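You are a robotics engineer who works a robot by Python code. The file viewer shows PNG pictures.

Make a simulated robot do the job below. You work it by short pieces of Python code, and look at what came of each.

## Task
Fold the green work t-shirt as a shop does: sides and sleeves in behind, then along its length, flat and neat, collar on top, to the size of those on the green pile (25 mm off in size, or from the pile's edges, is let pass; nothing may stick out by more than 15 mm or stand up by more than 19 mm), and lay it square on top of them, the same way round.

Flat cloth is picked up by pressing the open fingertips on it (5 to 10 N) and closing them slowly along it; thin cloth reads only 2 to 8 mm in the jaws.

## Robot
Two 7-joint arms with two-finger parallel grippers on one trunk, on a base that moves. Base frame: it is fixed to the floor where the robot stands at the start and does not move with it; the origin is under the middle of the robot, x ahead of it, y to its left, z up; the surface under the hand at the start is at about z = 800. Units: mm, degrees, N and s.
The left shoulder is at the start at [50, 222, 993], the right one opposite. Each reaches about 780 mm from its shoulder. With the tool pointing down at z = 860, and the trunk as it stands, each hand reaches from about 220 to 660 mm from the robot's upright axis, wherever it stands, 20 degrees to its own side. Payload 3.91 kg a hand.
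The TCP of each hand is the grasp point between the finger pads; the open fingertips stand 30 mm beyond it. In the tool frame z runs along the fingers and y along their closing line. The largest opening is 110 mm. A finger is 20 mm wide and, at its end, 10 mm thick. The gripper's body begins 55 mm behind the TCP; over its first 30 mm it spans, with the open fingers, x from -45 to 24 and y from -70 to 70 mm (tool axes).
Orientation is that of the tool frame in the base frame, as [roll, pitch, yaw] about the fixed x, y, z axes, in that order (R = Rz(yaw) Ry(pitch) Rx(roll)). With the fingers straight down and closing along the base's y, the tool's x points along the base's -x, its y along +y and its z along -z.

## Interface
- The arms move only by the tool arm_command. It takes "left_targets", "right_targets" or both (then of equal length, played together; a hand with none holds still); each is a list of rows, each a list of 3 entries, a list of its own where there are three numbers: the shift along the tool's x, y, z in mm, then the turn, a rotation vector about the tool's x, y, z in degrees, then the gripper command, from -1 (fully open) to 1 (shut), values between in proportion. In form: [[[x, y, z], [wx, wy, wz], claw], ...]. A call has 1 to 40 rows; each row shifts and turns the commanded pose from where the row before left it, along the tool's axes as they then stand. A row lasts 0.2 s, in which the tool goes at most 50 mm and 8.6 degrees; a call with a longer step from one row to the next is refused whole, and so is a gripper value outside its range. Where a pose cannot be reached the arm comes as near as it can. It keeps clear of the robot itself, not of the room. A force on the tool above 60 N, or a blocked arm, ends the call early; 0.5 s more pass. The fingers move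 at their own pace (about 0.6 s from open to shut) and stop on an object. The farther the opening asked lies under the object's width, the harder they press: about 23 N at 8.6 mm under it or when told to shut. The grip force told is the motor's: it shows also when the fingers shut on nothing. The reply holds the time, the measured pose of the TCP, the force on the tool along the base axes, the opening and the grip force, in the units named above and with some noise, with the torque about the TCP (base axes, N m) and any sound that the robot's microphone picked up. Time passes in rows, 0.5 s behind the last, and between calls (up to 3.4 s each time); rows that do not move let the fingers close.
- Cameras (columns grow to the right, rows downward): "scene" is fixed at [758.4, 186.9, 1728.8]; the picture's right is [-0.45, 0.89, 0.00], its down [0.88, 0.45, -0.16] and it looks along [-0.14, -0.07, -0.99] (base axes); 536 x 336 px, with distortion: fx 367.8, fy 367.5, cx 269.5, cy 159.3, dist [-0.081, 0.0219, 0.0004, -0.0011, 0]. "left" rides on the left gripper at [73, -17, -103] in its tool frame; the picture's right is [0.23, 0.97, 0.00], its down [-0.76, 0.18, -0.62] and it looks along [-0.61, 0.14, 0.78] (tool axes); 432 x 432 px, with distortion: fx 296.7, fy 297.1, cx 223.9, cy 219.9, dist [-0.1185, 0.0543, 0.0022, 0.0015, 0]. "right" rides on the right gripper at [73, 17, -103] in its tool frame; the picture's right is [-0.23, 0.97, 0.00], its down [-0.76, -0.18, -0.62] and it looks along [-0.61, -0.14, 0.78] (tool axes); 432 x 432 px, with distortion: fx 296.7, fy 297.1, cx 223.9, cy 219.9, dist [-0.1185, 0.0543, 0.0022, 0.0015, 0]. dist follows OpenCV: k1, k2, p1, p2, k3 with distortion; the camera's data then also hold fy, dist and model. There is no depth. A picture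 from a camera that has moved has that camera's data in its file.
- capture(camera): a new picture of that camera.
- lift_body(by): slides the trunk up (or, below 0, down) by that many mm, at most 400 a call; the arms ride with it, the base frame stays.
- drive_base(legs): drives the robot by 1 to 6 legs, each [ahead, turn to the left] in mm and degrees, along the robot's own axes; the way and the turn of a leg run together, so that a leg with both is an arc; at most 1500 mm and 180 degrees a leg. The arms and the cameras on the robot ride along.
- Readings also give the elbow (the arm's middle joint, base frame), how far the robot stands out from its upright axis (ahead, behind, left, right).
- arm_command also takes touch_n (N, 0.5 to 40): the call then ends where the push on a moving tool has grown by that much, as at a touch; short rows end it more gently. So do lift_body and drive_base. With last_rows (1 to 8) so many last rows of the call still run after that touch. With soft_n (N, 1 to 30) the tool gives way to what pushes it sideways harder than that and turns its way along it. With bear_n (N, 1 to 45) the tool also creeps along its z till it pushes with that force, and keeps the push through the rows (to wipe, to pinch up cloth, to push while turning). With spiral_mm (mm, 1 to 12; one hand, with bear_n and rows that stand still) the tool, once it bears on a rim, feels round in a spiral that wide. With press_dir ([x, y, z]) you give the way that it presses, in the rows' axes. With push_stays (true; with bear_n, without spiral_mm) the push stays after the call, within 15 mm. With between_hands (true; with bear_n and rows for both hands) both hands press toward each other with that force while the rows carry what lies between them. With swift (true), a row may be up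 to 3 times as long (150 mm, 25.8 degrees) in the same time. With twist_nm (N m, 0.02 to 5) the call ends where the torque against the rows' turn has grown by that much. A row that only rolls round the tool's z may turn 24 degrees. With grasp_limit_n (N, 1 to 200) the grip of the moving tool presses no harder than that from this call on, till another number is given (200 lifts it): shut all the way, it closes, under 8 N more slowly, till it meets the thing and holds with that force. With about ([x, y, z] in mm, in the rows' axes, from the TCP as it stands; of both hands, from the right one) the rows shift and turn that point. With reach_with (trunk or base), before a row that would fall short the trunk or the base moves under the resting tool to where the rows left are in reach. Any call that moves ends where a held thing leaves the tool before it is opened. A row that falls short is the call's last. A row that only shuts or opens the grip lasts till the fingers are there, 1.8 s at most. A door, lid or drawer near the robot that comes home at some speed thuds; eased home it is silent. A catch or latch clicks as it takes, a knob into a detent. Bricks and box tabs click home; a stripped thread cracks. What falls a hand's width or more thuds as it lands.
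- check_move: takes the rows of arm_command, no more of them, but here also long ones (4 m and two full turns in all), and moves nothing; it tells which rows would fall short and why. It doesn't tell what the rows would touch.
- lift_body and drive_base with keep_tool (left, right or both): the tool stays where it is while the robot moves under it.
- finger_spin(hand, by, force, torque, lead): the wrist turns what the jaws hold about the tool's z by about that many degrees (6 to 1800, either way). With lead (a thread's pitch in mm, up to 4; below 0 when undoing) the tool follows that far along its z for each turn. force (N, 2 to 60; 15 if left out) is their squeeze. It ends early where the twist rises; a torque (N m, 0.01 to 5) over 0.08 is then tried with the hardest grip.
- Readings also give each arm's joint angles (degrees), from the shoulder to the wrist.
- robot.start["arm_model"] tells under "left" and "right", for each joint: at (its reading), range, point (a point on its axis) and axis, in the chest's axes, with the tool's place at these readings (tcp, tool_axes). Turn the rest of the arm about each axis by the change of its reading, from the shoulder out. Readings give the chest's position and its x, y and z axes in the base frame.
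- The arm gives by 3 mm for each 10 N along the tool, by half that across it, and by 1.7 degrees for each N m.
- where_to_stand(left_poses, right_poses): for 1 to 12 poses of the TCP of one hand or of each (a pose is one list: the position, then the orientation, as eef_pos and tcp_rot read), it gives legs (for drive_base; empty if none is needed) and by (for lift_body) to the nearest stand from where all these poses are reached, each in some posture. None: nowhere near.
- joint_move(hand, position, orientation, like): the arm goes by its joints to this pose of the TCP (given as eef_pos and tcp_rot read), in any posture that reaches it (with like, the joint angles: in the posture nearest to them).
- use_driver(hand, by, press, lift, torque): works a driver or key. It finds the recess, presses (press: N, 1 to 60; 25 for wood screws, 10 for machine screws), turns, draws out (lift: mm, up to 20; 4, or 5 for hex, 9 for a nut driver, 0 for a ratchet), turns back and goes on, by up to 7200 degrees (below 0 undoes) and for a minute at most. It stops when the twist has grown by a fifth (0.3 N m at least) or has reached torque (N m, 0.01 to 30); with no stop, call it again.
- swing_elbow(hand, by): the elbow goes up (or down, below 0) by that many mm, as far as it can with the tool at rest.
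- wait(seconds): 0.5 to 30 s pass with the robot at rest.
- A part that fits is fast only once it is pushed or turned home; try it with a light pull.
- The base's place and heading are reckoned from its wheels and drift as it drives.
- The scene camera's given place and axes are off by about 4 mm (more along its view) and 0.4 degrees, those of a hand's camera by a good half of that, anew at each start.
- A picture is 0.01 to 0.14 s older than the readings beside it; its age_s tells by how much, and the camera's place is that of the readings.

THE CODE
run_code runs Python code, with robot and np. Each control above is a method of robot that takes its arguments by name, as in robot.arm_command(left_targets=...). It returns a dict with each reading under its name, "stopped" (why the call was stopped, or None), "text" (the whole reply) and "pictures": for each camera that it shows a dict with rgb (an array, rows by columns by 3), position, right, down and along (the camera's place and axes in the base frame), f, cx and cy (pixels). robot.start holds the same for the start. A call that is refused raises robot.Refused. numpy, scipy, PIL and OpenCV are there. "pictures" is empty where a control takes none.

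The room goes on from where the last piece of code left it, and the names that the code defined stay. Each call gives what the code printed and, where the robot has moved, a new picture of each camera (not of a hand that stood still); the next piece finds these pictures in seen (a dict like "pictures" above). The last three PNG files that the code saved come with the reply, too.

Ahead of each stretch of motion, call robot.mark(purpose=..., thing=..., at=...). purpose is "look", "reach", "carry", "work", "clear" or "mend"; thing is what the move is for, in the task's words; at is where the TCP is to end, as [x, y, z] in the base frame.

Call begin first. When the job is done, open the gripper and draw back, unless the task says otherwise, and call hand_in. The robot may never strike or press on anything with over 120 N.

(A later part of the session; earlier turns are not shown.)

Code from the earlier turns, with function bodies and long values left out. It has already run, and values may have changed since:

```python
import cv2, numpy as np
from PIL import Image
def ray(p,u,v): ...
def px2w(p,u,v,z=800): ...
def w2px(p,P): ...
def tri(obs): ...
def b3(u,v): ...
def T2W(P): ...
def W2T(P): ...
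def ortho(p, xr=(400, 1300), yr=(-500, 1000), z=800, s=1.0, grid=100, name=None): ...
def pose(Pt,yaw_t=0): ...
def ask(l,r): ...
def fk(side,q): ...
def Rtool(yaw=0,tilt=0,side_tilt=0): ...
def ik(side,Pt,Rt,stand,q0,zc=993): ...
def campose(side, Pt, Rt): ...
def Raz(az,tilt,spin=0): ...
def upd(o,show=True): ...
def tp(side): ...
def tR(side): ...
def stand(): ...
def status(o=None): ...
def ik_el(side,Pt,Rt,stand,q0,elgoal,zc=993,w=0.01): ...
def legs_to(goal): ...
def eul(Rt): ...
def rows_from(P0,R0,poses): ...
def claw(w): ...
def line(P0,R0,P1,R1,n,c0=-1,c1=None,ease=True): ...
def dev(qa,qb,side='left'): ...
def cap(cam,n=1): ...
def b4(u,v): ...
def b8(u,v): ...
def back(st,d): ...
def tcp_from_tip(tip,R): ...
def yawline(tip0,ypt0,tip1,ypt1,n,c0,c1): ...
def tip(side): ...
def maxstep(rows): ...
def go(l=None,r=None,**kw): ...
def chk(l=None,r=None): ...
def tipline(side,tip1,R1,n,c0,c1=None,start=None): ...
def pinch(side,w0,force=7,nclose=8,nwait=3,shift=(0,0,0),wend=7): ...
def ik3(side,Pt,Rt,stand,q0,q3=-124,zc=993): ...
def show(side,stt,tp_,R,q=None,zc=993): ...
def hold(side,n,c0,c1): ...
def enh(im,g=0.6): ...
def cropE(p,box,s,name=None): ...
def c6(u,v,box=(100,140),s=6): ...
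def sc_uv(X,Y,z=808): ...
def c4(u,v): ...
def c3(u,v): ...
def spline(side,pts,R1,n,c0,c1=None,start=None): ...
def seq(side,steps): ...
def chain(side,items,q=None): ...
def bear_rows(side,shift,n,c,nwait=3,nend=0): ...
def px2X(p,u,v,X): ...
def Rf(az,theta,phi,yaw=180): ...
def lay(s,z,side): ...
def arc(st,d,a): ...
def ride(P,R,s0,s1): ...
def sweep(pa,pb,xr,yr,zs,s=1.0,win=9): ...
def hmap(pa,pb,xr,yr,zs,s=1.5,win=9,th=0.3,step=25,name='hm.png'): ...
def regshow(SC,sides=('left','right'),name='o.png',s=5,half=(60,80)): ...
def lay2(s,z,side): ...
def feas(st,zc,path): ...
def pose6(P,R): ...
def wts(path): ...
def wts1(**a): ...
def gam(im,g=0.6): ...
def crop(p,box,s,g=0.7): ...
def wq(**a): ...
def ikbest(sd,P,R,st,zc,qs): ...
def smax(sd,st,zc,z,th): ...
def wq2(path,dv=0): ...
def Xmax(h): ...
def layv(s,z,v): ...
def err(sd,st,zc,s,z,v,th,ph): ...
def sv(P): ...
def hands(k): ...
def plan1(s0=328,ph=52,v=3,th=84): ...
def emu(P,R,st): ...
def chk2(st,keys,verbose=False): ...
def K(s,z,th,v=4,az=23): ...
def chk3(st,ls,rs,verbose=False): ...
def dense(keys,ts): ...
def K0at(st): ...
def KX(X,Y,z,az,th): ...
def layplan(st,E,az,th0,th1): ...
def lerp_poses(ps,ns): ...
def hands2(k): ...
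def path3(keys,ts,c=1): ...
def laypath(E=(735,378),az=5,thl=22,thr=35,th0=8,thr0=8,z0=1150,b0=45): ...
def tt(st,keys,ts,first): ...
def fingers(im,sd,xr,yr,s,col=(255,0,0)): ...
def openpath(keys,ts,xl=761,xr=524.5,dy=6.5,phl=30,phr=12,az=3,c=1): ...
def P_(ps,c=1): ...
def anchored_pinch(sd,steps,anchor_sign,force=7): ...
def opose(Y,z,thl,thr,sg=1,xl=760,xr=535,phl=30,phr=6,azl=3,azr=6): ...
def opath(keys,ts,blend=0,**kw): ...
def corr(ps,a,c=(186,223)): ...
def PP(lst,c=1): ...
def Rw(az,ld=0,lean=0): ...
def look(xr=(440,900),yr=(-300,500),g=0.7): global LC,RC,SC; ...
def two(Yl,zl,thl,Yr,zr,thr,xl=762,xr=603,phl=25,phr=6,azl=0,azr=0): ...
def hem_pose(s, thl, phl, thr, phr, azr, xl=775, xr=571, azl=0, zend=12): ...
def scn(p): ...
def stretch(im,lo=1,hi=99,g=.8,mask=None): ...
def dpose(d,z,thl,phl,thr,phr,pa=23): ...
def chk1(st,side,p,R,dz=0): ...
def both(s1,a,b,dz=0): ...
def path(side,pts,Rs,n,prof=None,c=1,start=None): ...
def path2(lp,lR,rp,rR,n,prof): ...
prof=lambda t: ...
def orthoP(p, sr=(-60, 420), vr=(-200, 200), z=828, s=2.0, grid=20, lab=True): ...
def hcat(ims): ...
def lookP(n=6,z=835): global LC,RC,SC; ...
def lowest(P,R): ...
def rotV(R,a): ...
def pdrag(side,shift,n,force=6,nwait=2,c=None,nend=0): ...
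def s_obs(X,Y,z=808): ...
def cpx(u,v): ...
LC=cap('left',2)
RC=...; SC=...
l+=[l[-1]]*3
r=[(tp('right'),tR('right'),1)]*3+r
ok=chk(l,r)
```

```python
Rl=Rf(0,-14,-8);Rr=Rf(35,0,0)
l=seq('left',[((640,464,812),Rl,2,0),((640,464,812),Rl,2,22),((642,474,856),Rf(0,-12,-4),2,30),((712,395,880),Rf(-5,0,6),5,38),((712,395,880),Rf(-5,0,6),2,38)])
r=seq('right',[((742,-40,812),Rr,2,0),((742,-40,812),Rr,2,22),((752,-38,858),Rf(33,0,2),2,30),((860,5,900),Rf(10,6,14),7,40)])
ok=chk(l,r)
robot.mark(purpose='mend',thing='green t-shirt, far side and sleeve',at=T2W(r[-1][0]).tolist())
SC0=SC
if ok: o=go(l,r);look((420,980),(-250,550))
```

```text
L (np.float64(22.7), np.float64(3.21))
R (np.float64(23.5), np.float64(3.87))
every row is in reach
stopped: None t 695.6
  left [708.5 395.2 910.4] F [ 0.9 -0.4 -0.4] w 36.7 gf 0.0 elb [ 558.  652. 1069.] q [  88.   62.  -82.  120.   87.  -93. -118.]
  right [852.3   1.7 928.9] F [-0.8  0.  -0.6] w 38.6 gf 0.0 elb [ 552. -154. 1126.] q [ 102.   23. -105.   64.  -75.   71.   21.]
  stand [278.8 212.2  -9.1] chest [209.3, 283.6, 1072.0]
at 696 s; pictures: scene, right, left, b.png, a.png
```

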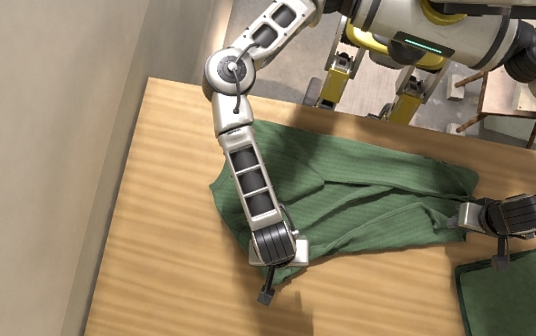

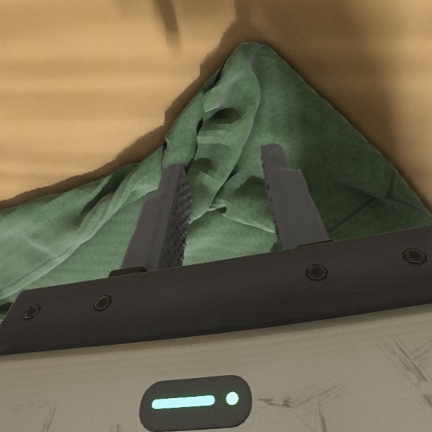

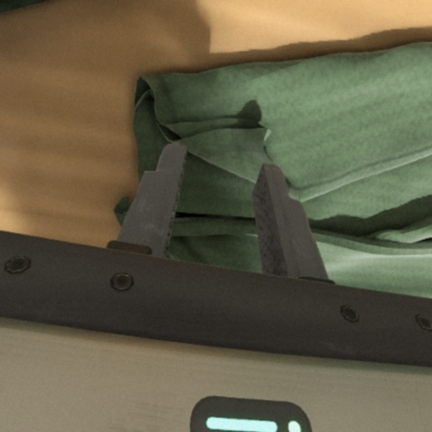

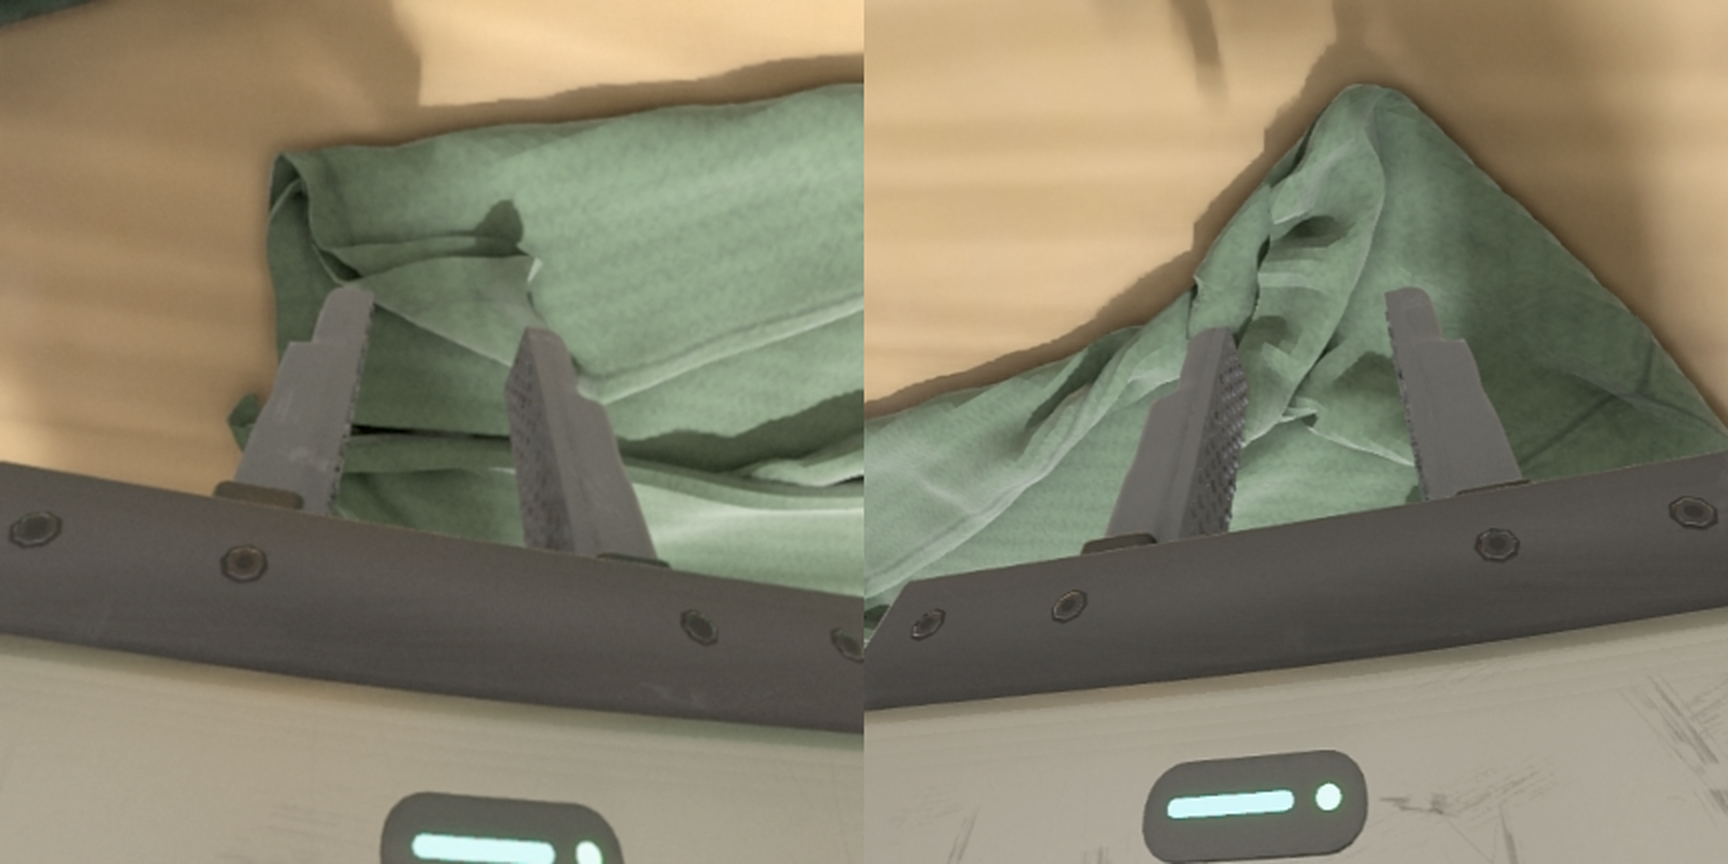

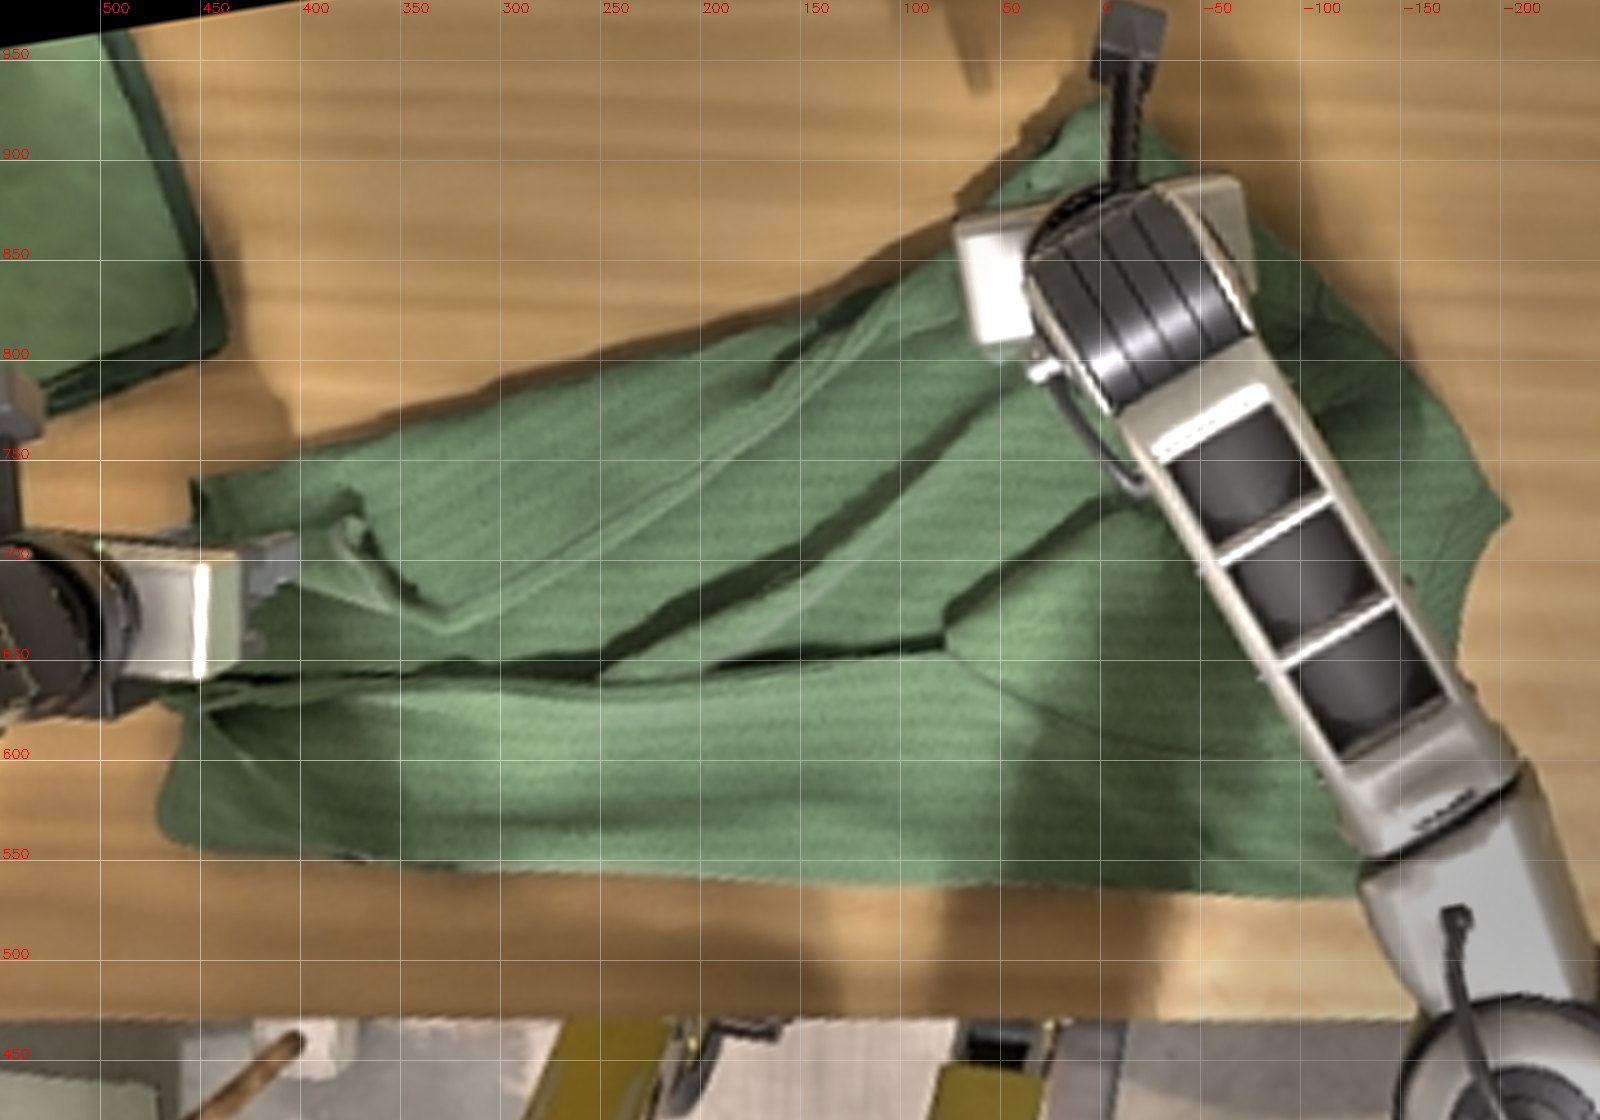

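```python
Z,C=hmap(RC,scn(SC0),(780,960),(-70,110),np.arange(798,860,1.5),s=3,win=19,step=15,name='hm.png')
Z,C=hmap(LC,scn(SC0),(640,780),(320,470),np.arange(798,850,1.5),s=3.5,win=21,step=15,name='d.png')
Image.fromarray(enh(RC['rgb'],.7)[20:260,110:330]).resize((1100,1200),Image.LANCZOS).save('c.png')
```

```text
at 696 s; pictures: hm.png, d.png, c.png
```

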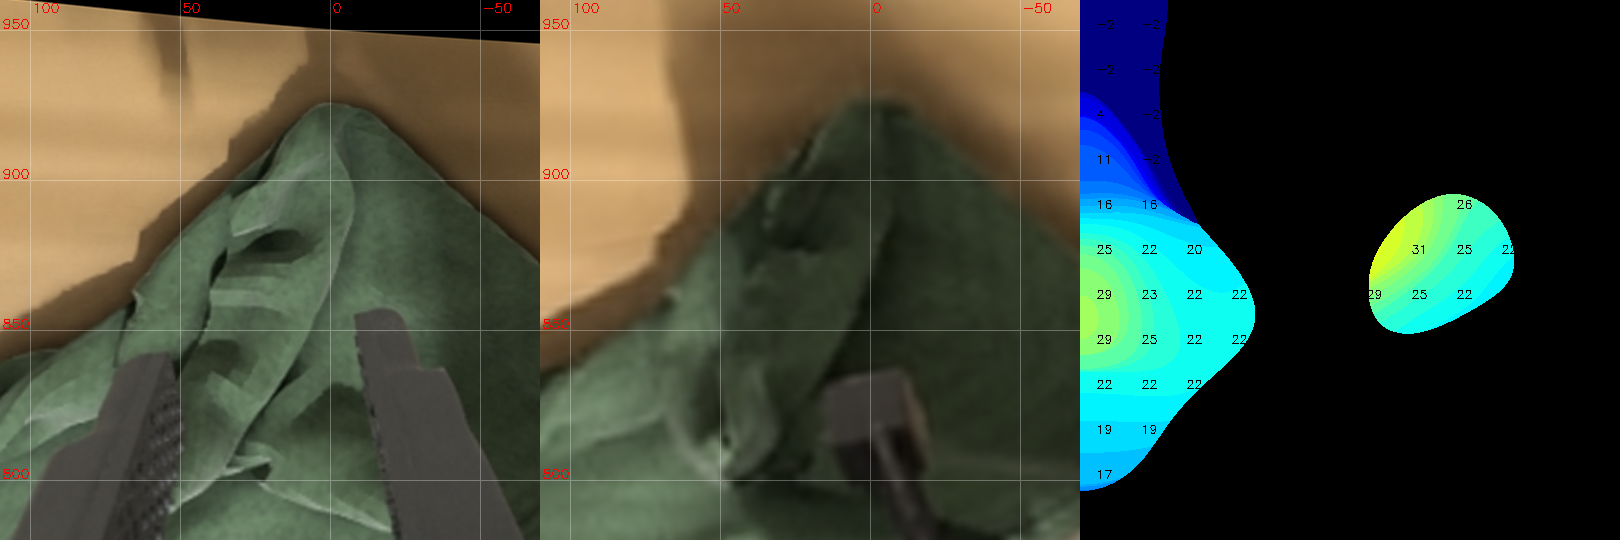

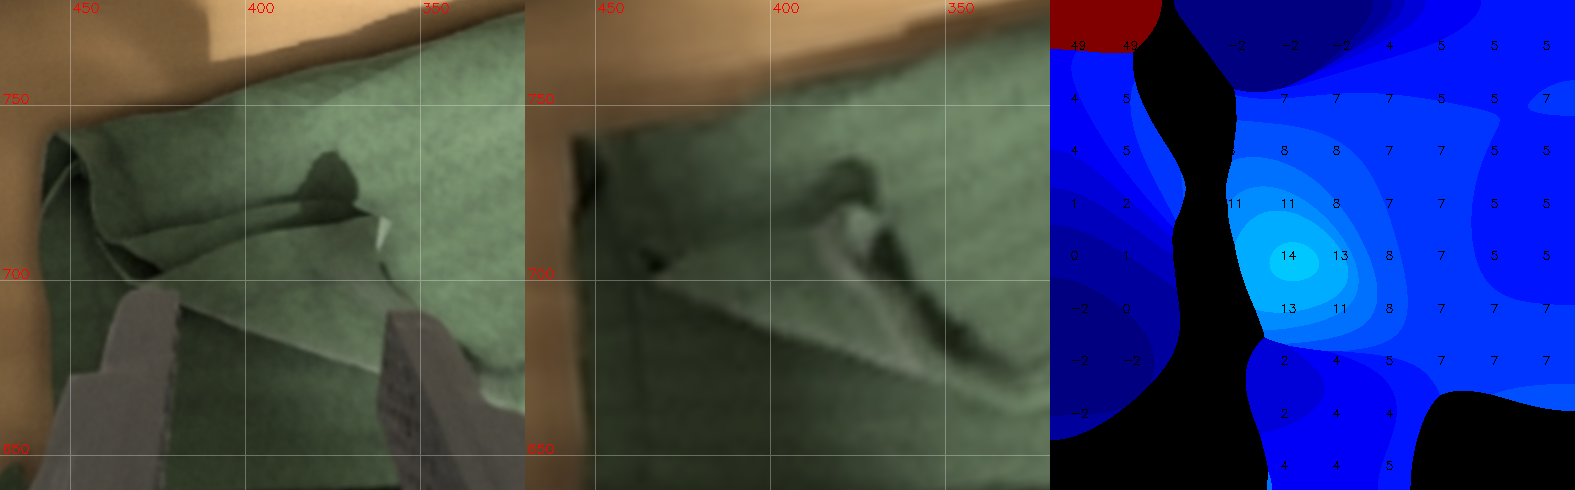

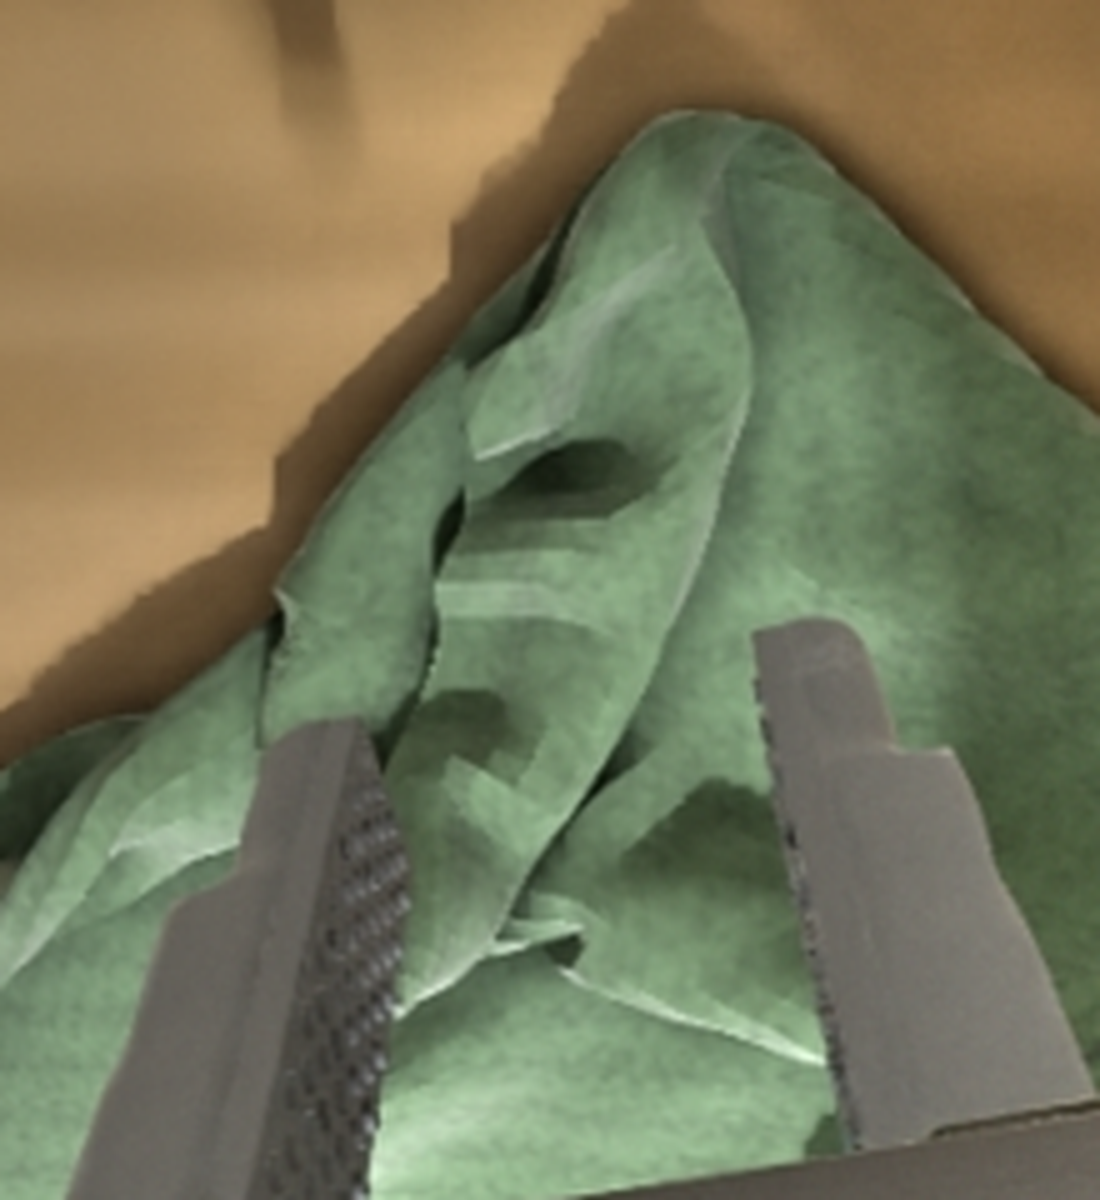

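```python
S=scn(SC0)
for nm,a,b in [('tip',(RC,205.3,110.8),s_obs(883,34,822)),('lip',(RC,165.5,139),s_obs(861,67,822)),('apex',(RC,253,42),s_obs(929,0,822)),('ear',(LC,268,130),s_obs(720,371,806))]:
    P,e=tri([a,b]);print(nm,W2T(P).round(1),np.round(e,1))
for z in (815,825,835): print(z,W2T(px2w(RC,205.3,110.8,z)).round(1),W2T(px2w(LC,268,130,z)).round(1))
im=ortho(S,(780,960),(-140,110),z=822,s=6,grid=0);Image.fromarray(enh(im,.5)).save('c.png')
```

```text
tip [882.4  33.1 820.9] [1.2 1.2]
lip [861.3  67.4 816.7] [0.3 0.3]
apex [923.2  -3.4 850.9] [2.3 2.3]
ear [721.  364.1 821.4] [0.1 0.1]
815 [881.2  33.5 815. ] [719.5 362.7 815. ]
825 [882.1  31.2 825. ] [722.  364.8 825. ]
835 [883.   28.9 835. ] [724.5 366.9 835. ]
at 696 s; pictures: c.png
```

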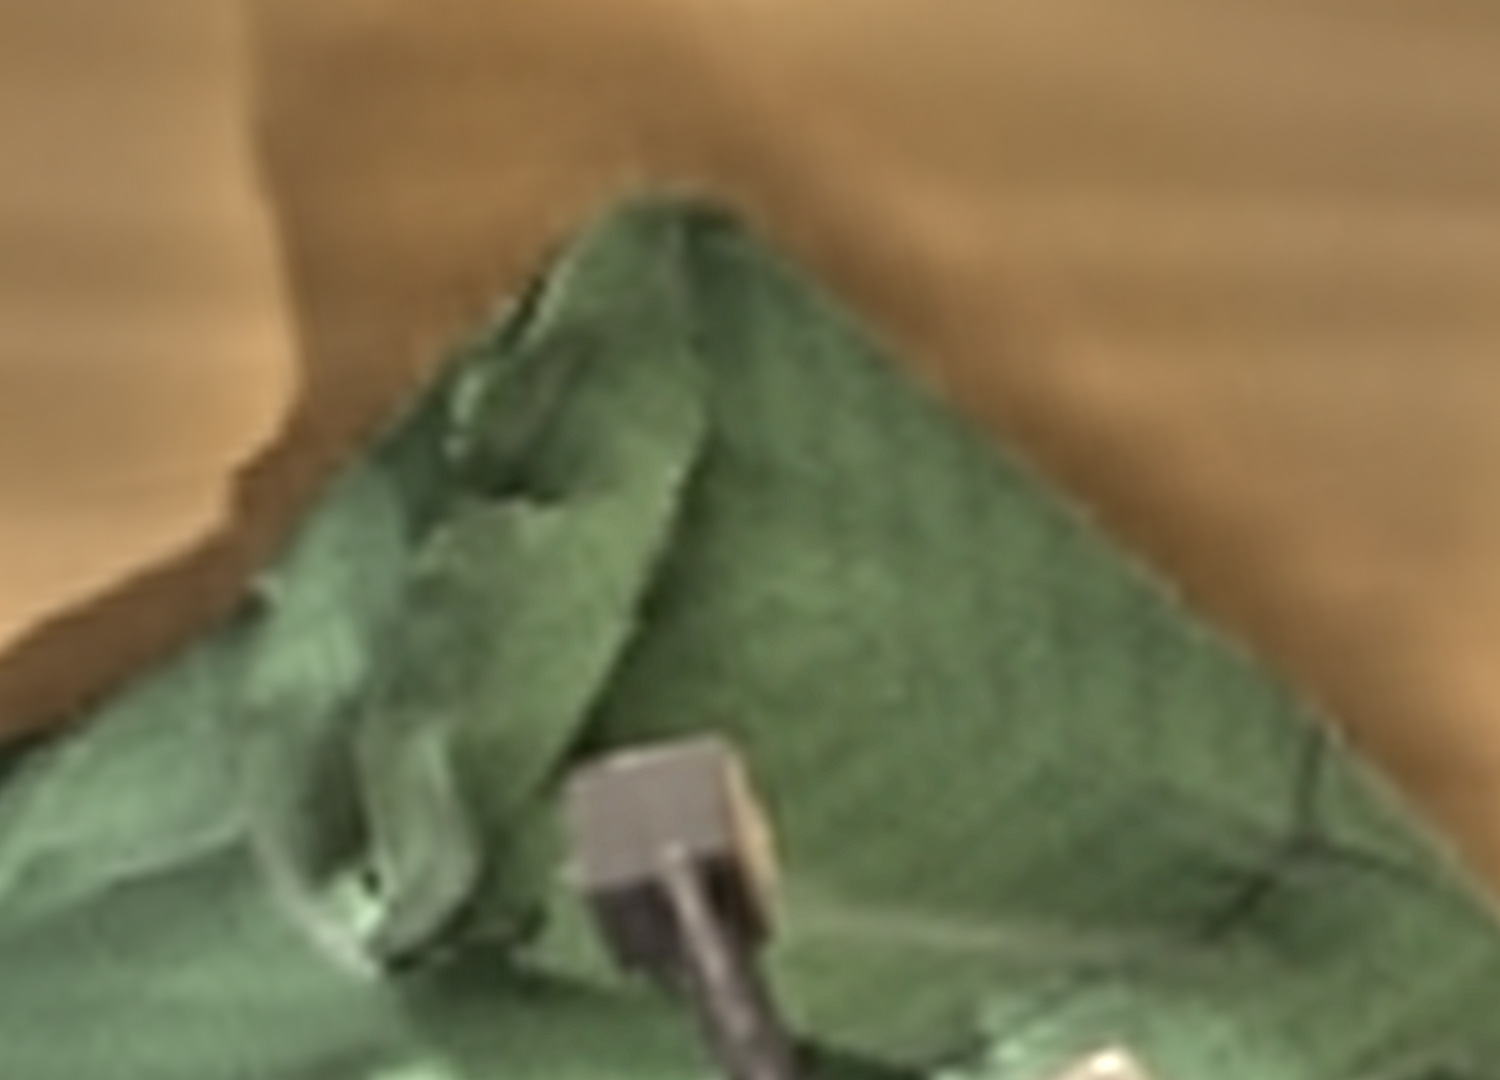

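```python
Rl=Rf(15,24,2)
l=seq('left',[((712,364,846),Rl,5,42),((708,372,824),Rl,2,42),((707,378,818),Rl,1,42),((707,378,818),Rl,1,42)])
Rr=Rf(-12,30,16)
r=seq('right',[((888,-22,866),Rr,9,40)])
ok=chk(l,r)
robot.mark(purpose='mend',thing='green t-shirt, far hem corner and sleeve',at=T2W(l[-1][0]).tolist())
RC0=RC
if ok: o=go(l,r);look((420,980),(-250,550))
Z,C=hmap(RC,RC0,(830,950),(-60,70),np.arange(798,860,1.0),s=4,win=25,step=10,name='hm.png')
```

```text
L (np.float64(11.9), np.float64(6.38))
R (np.float64(6.5), np.float64(3.65))
every row is in reach
stopped: None t 697.8
  left [709.6 365.7 845.6] F [ 2.4 -1.2 -0.1] w 42.5 gf 0.1 elb [ 632.  557. 1088.] q [  94.   39. -106.  106.   88. -100.  -90.]
  right [877.2 -35.7 891.3] F [-1.4  1.8  0.3] w 38.6 gf 0.0 elb [ 532. -194. 1081.] q [  92.   32. -100.   62.  -65.   54.   29.]
  stand [278.8 212.2  -9.1] chest [209.3, 283.5, 1074.1]
at 698 s; pictures: scene, right, left, b.png, a.png, hm.png
```

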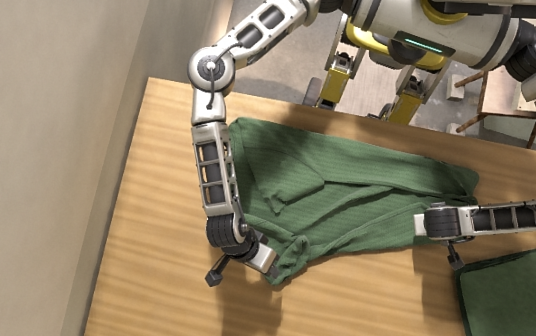

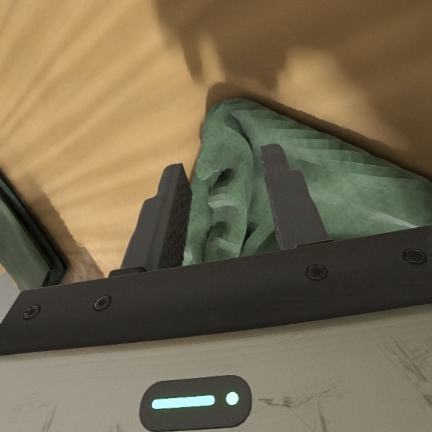

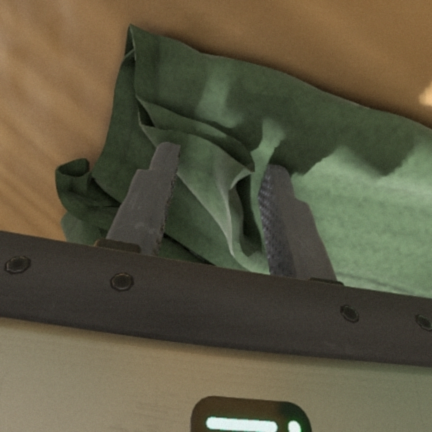

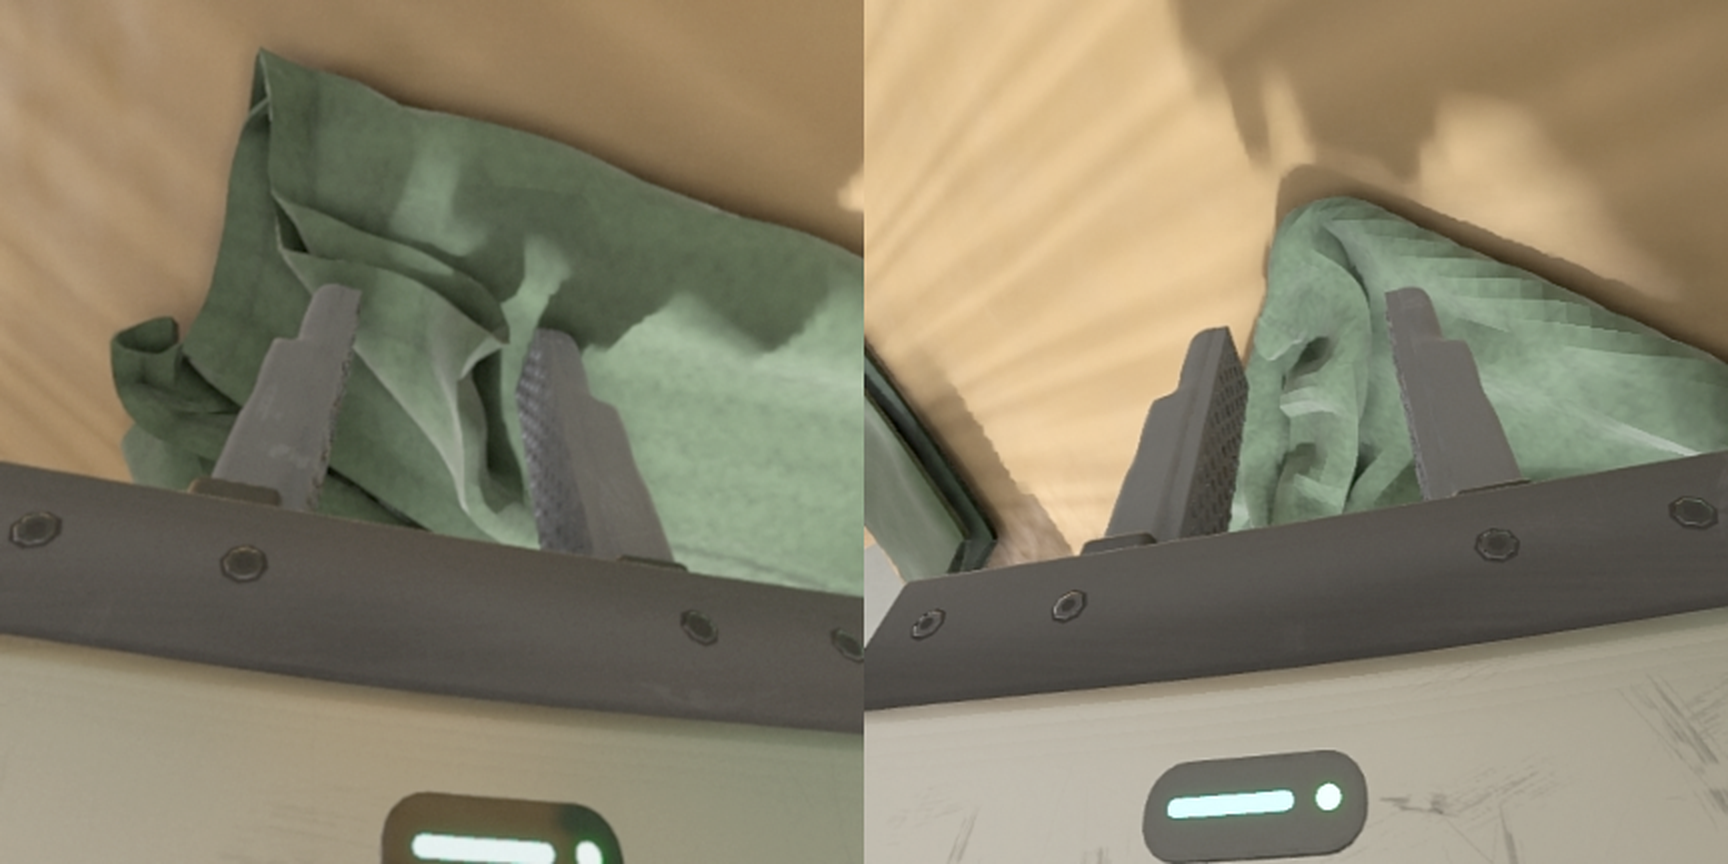

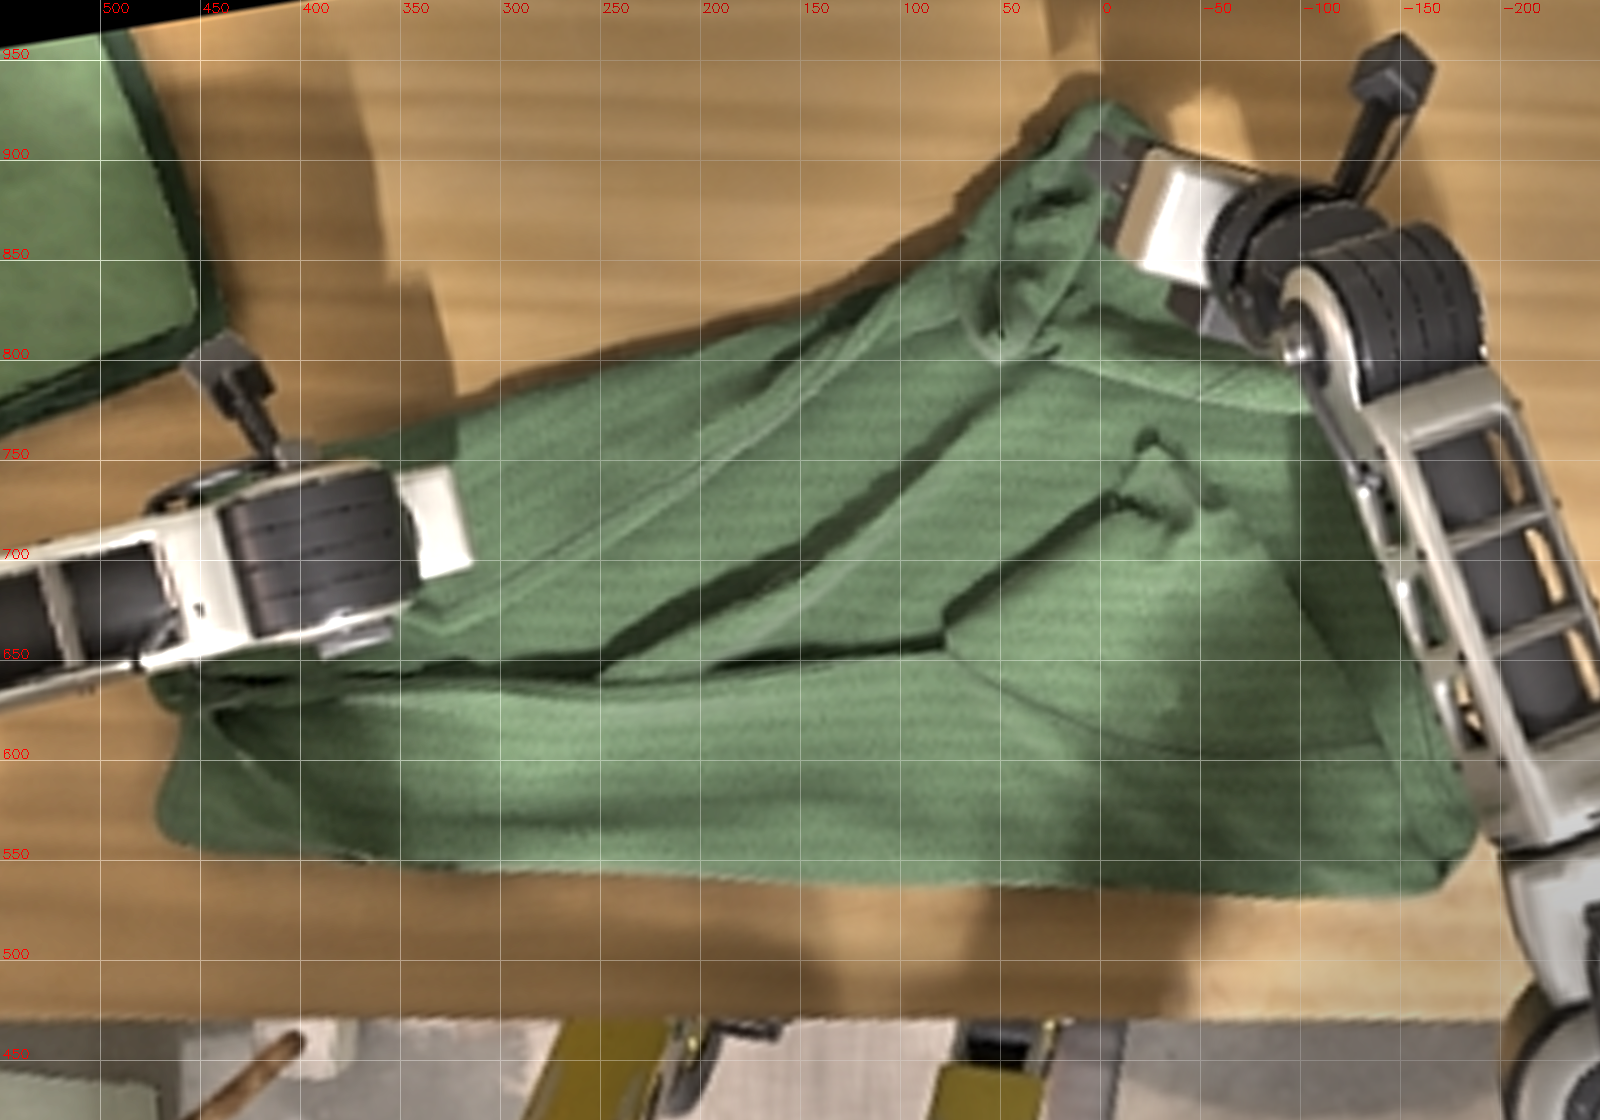

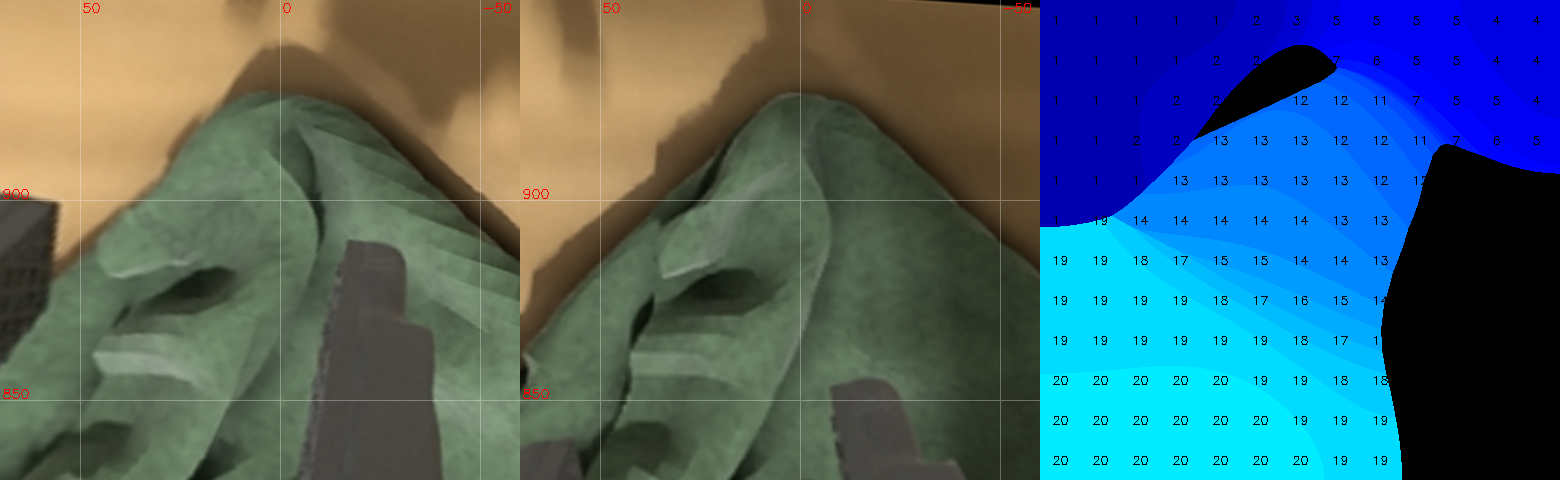

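```python
Rr=Rf(-10,32,16);Rl=tR('left')
r=seq('right',[((891,-10,832),Rr,2,34),((892,-6,818),Rr,1,34),((894,10,818),Rr,2,34),((894,10,818),Rr,1,34)])
r+=[(r[-1][0],Rr,1)]
r+=spline('right',[(897,8,850),(895,0,885)],Rf(-6,20,16),4,1,start=(np.array([894,10,818.]),Rr))
P=tp('left')
l=[(P,Rl,claw(42))]*6+[(P,Rl,1)]+spline('left',[(712,388,850),(730,410,880)],Rf(8,10,6),4,1)
ok=chk(l,r)
robot.mark(purpose='mend',thing='green t-shirt, far hem corner and sleeve',at=T2W(r[6][0]).tolist())
if ok: o=go(l,r);look((420,980),(-250,550))
```

```text
L (np.float64(22.3), np.float64(4.67))
R (np.float64(20.3), np.float64(3.64))
every row is in reach
stopped: None t 700.9
  left [727.6 404.9 909.5] F [ 1.  -2.3 -1. ] w 3.1 gf 3.8 elb [ 583.  626. 1107.] q [ 101.   55.  -99.  114.   87.  -96. -105.]
  right [885.7  -9.1 912.1] F [-2.4  1.3  0.9] w 2.0 gf 23.1 elb [ 554. -157. 1102.] q [  97.   23. -102.   56.  -69.   62.   28.]
  stand [278.8 212.2  -9.1] chest [209.3, 283.5, 1074.1]
at 701 s; pictures: scene, right, left, b.png, a.png
```

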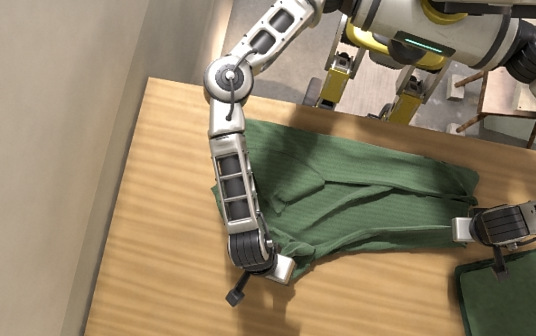

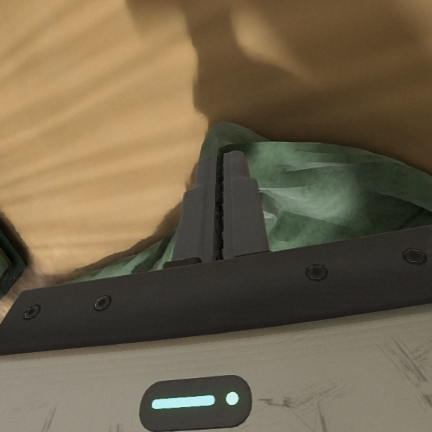

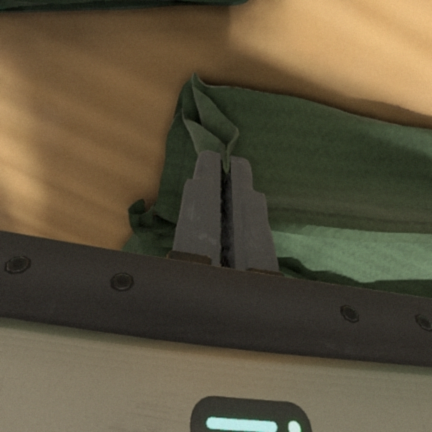

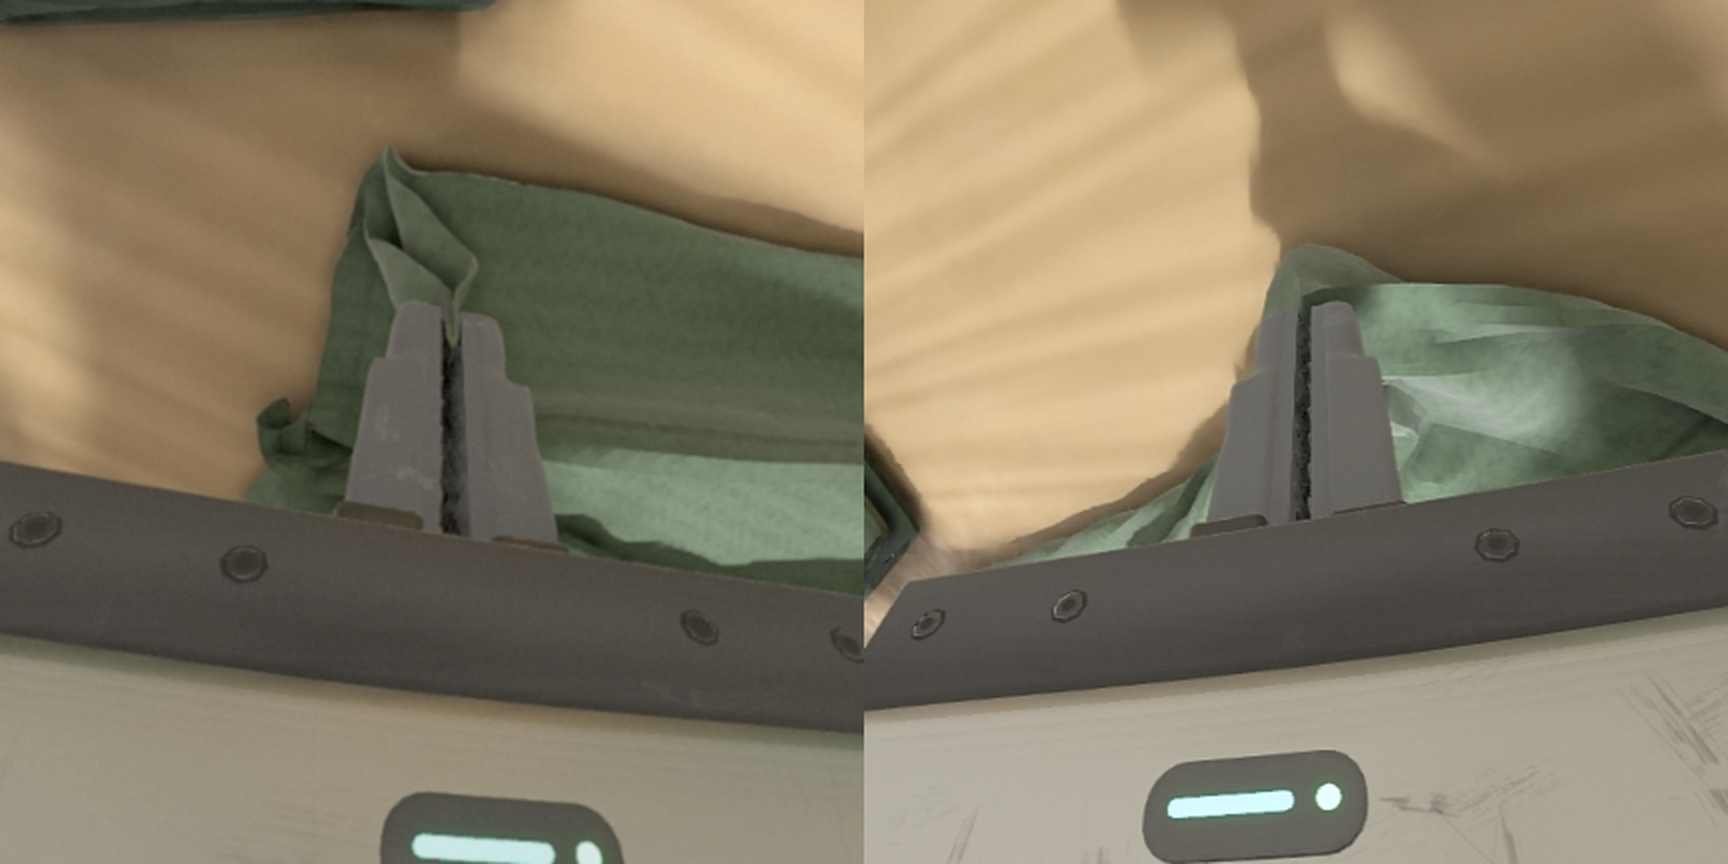

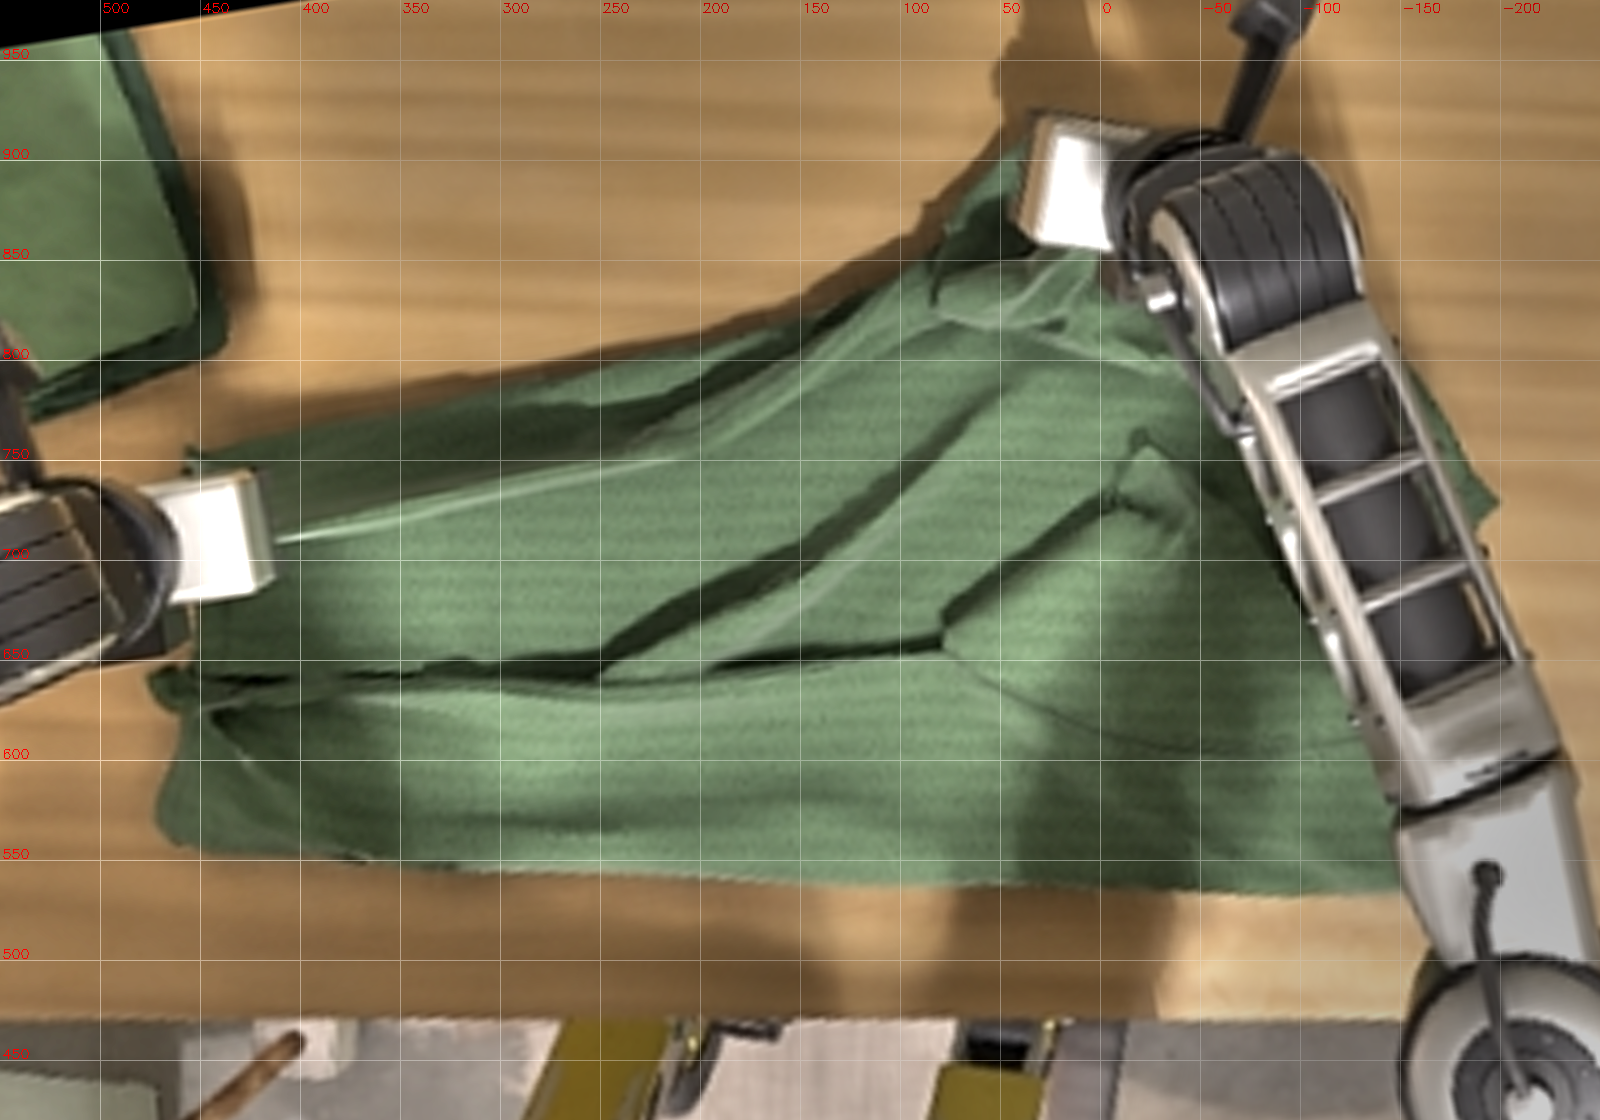

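```python
l=spline('left',[(775,440,893),(835,460,884)],Rf(0,-8,14),8,1)
r=spline('right',[(885,-20,930),(865,-34,968)],Rf(0,10,18),8,1)
ok=chk(l,r)
robot.mark(purpose='mend',thing='green t-shirt, far side and sleeve',at=T2W(r[-1][0]).tolist())
if ok: o=go(l,r,grasp_limit_n=200);look((420,980),(-250,550))
```

```text
L (np.float64(17.4), np.float64(3.19))
R (np.float64(14.0), np.float64(1.75))
every row is in reach
stopped: None t 703.5
  left [828.3 464.  911.8] F [-0.4 -1.8  0.7] w 3.1 gf 4.3 elb [ 550.  659. 1089.] q [  97.   64.  -95.   95.   90.  -75. -139.]
  right [855.6 -37.9 996.1] F [-0.7  1.8  1.3] w 2.0 gf 23.1 elb [ 529. -178. 1154.] q [ 108.   29. -103.   65.  -73.   72.   28.]
  stand [278.8 212.2  -9.1] chest [209.4, 283.6, 1073.5]
at 704 s; pictures: scene, right, left, b.png, a.png
```

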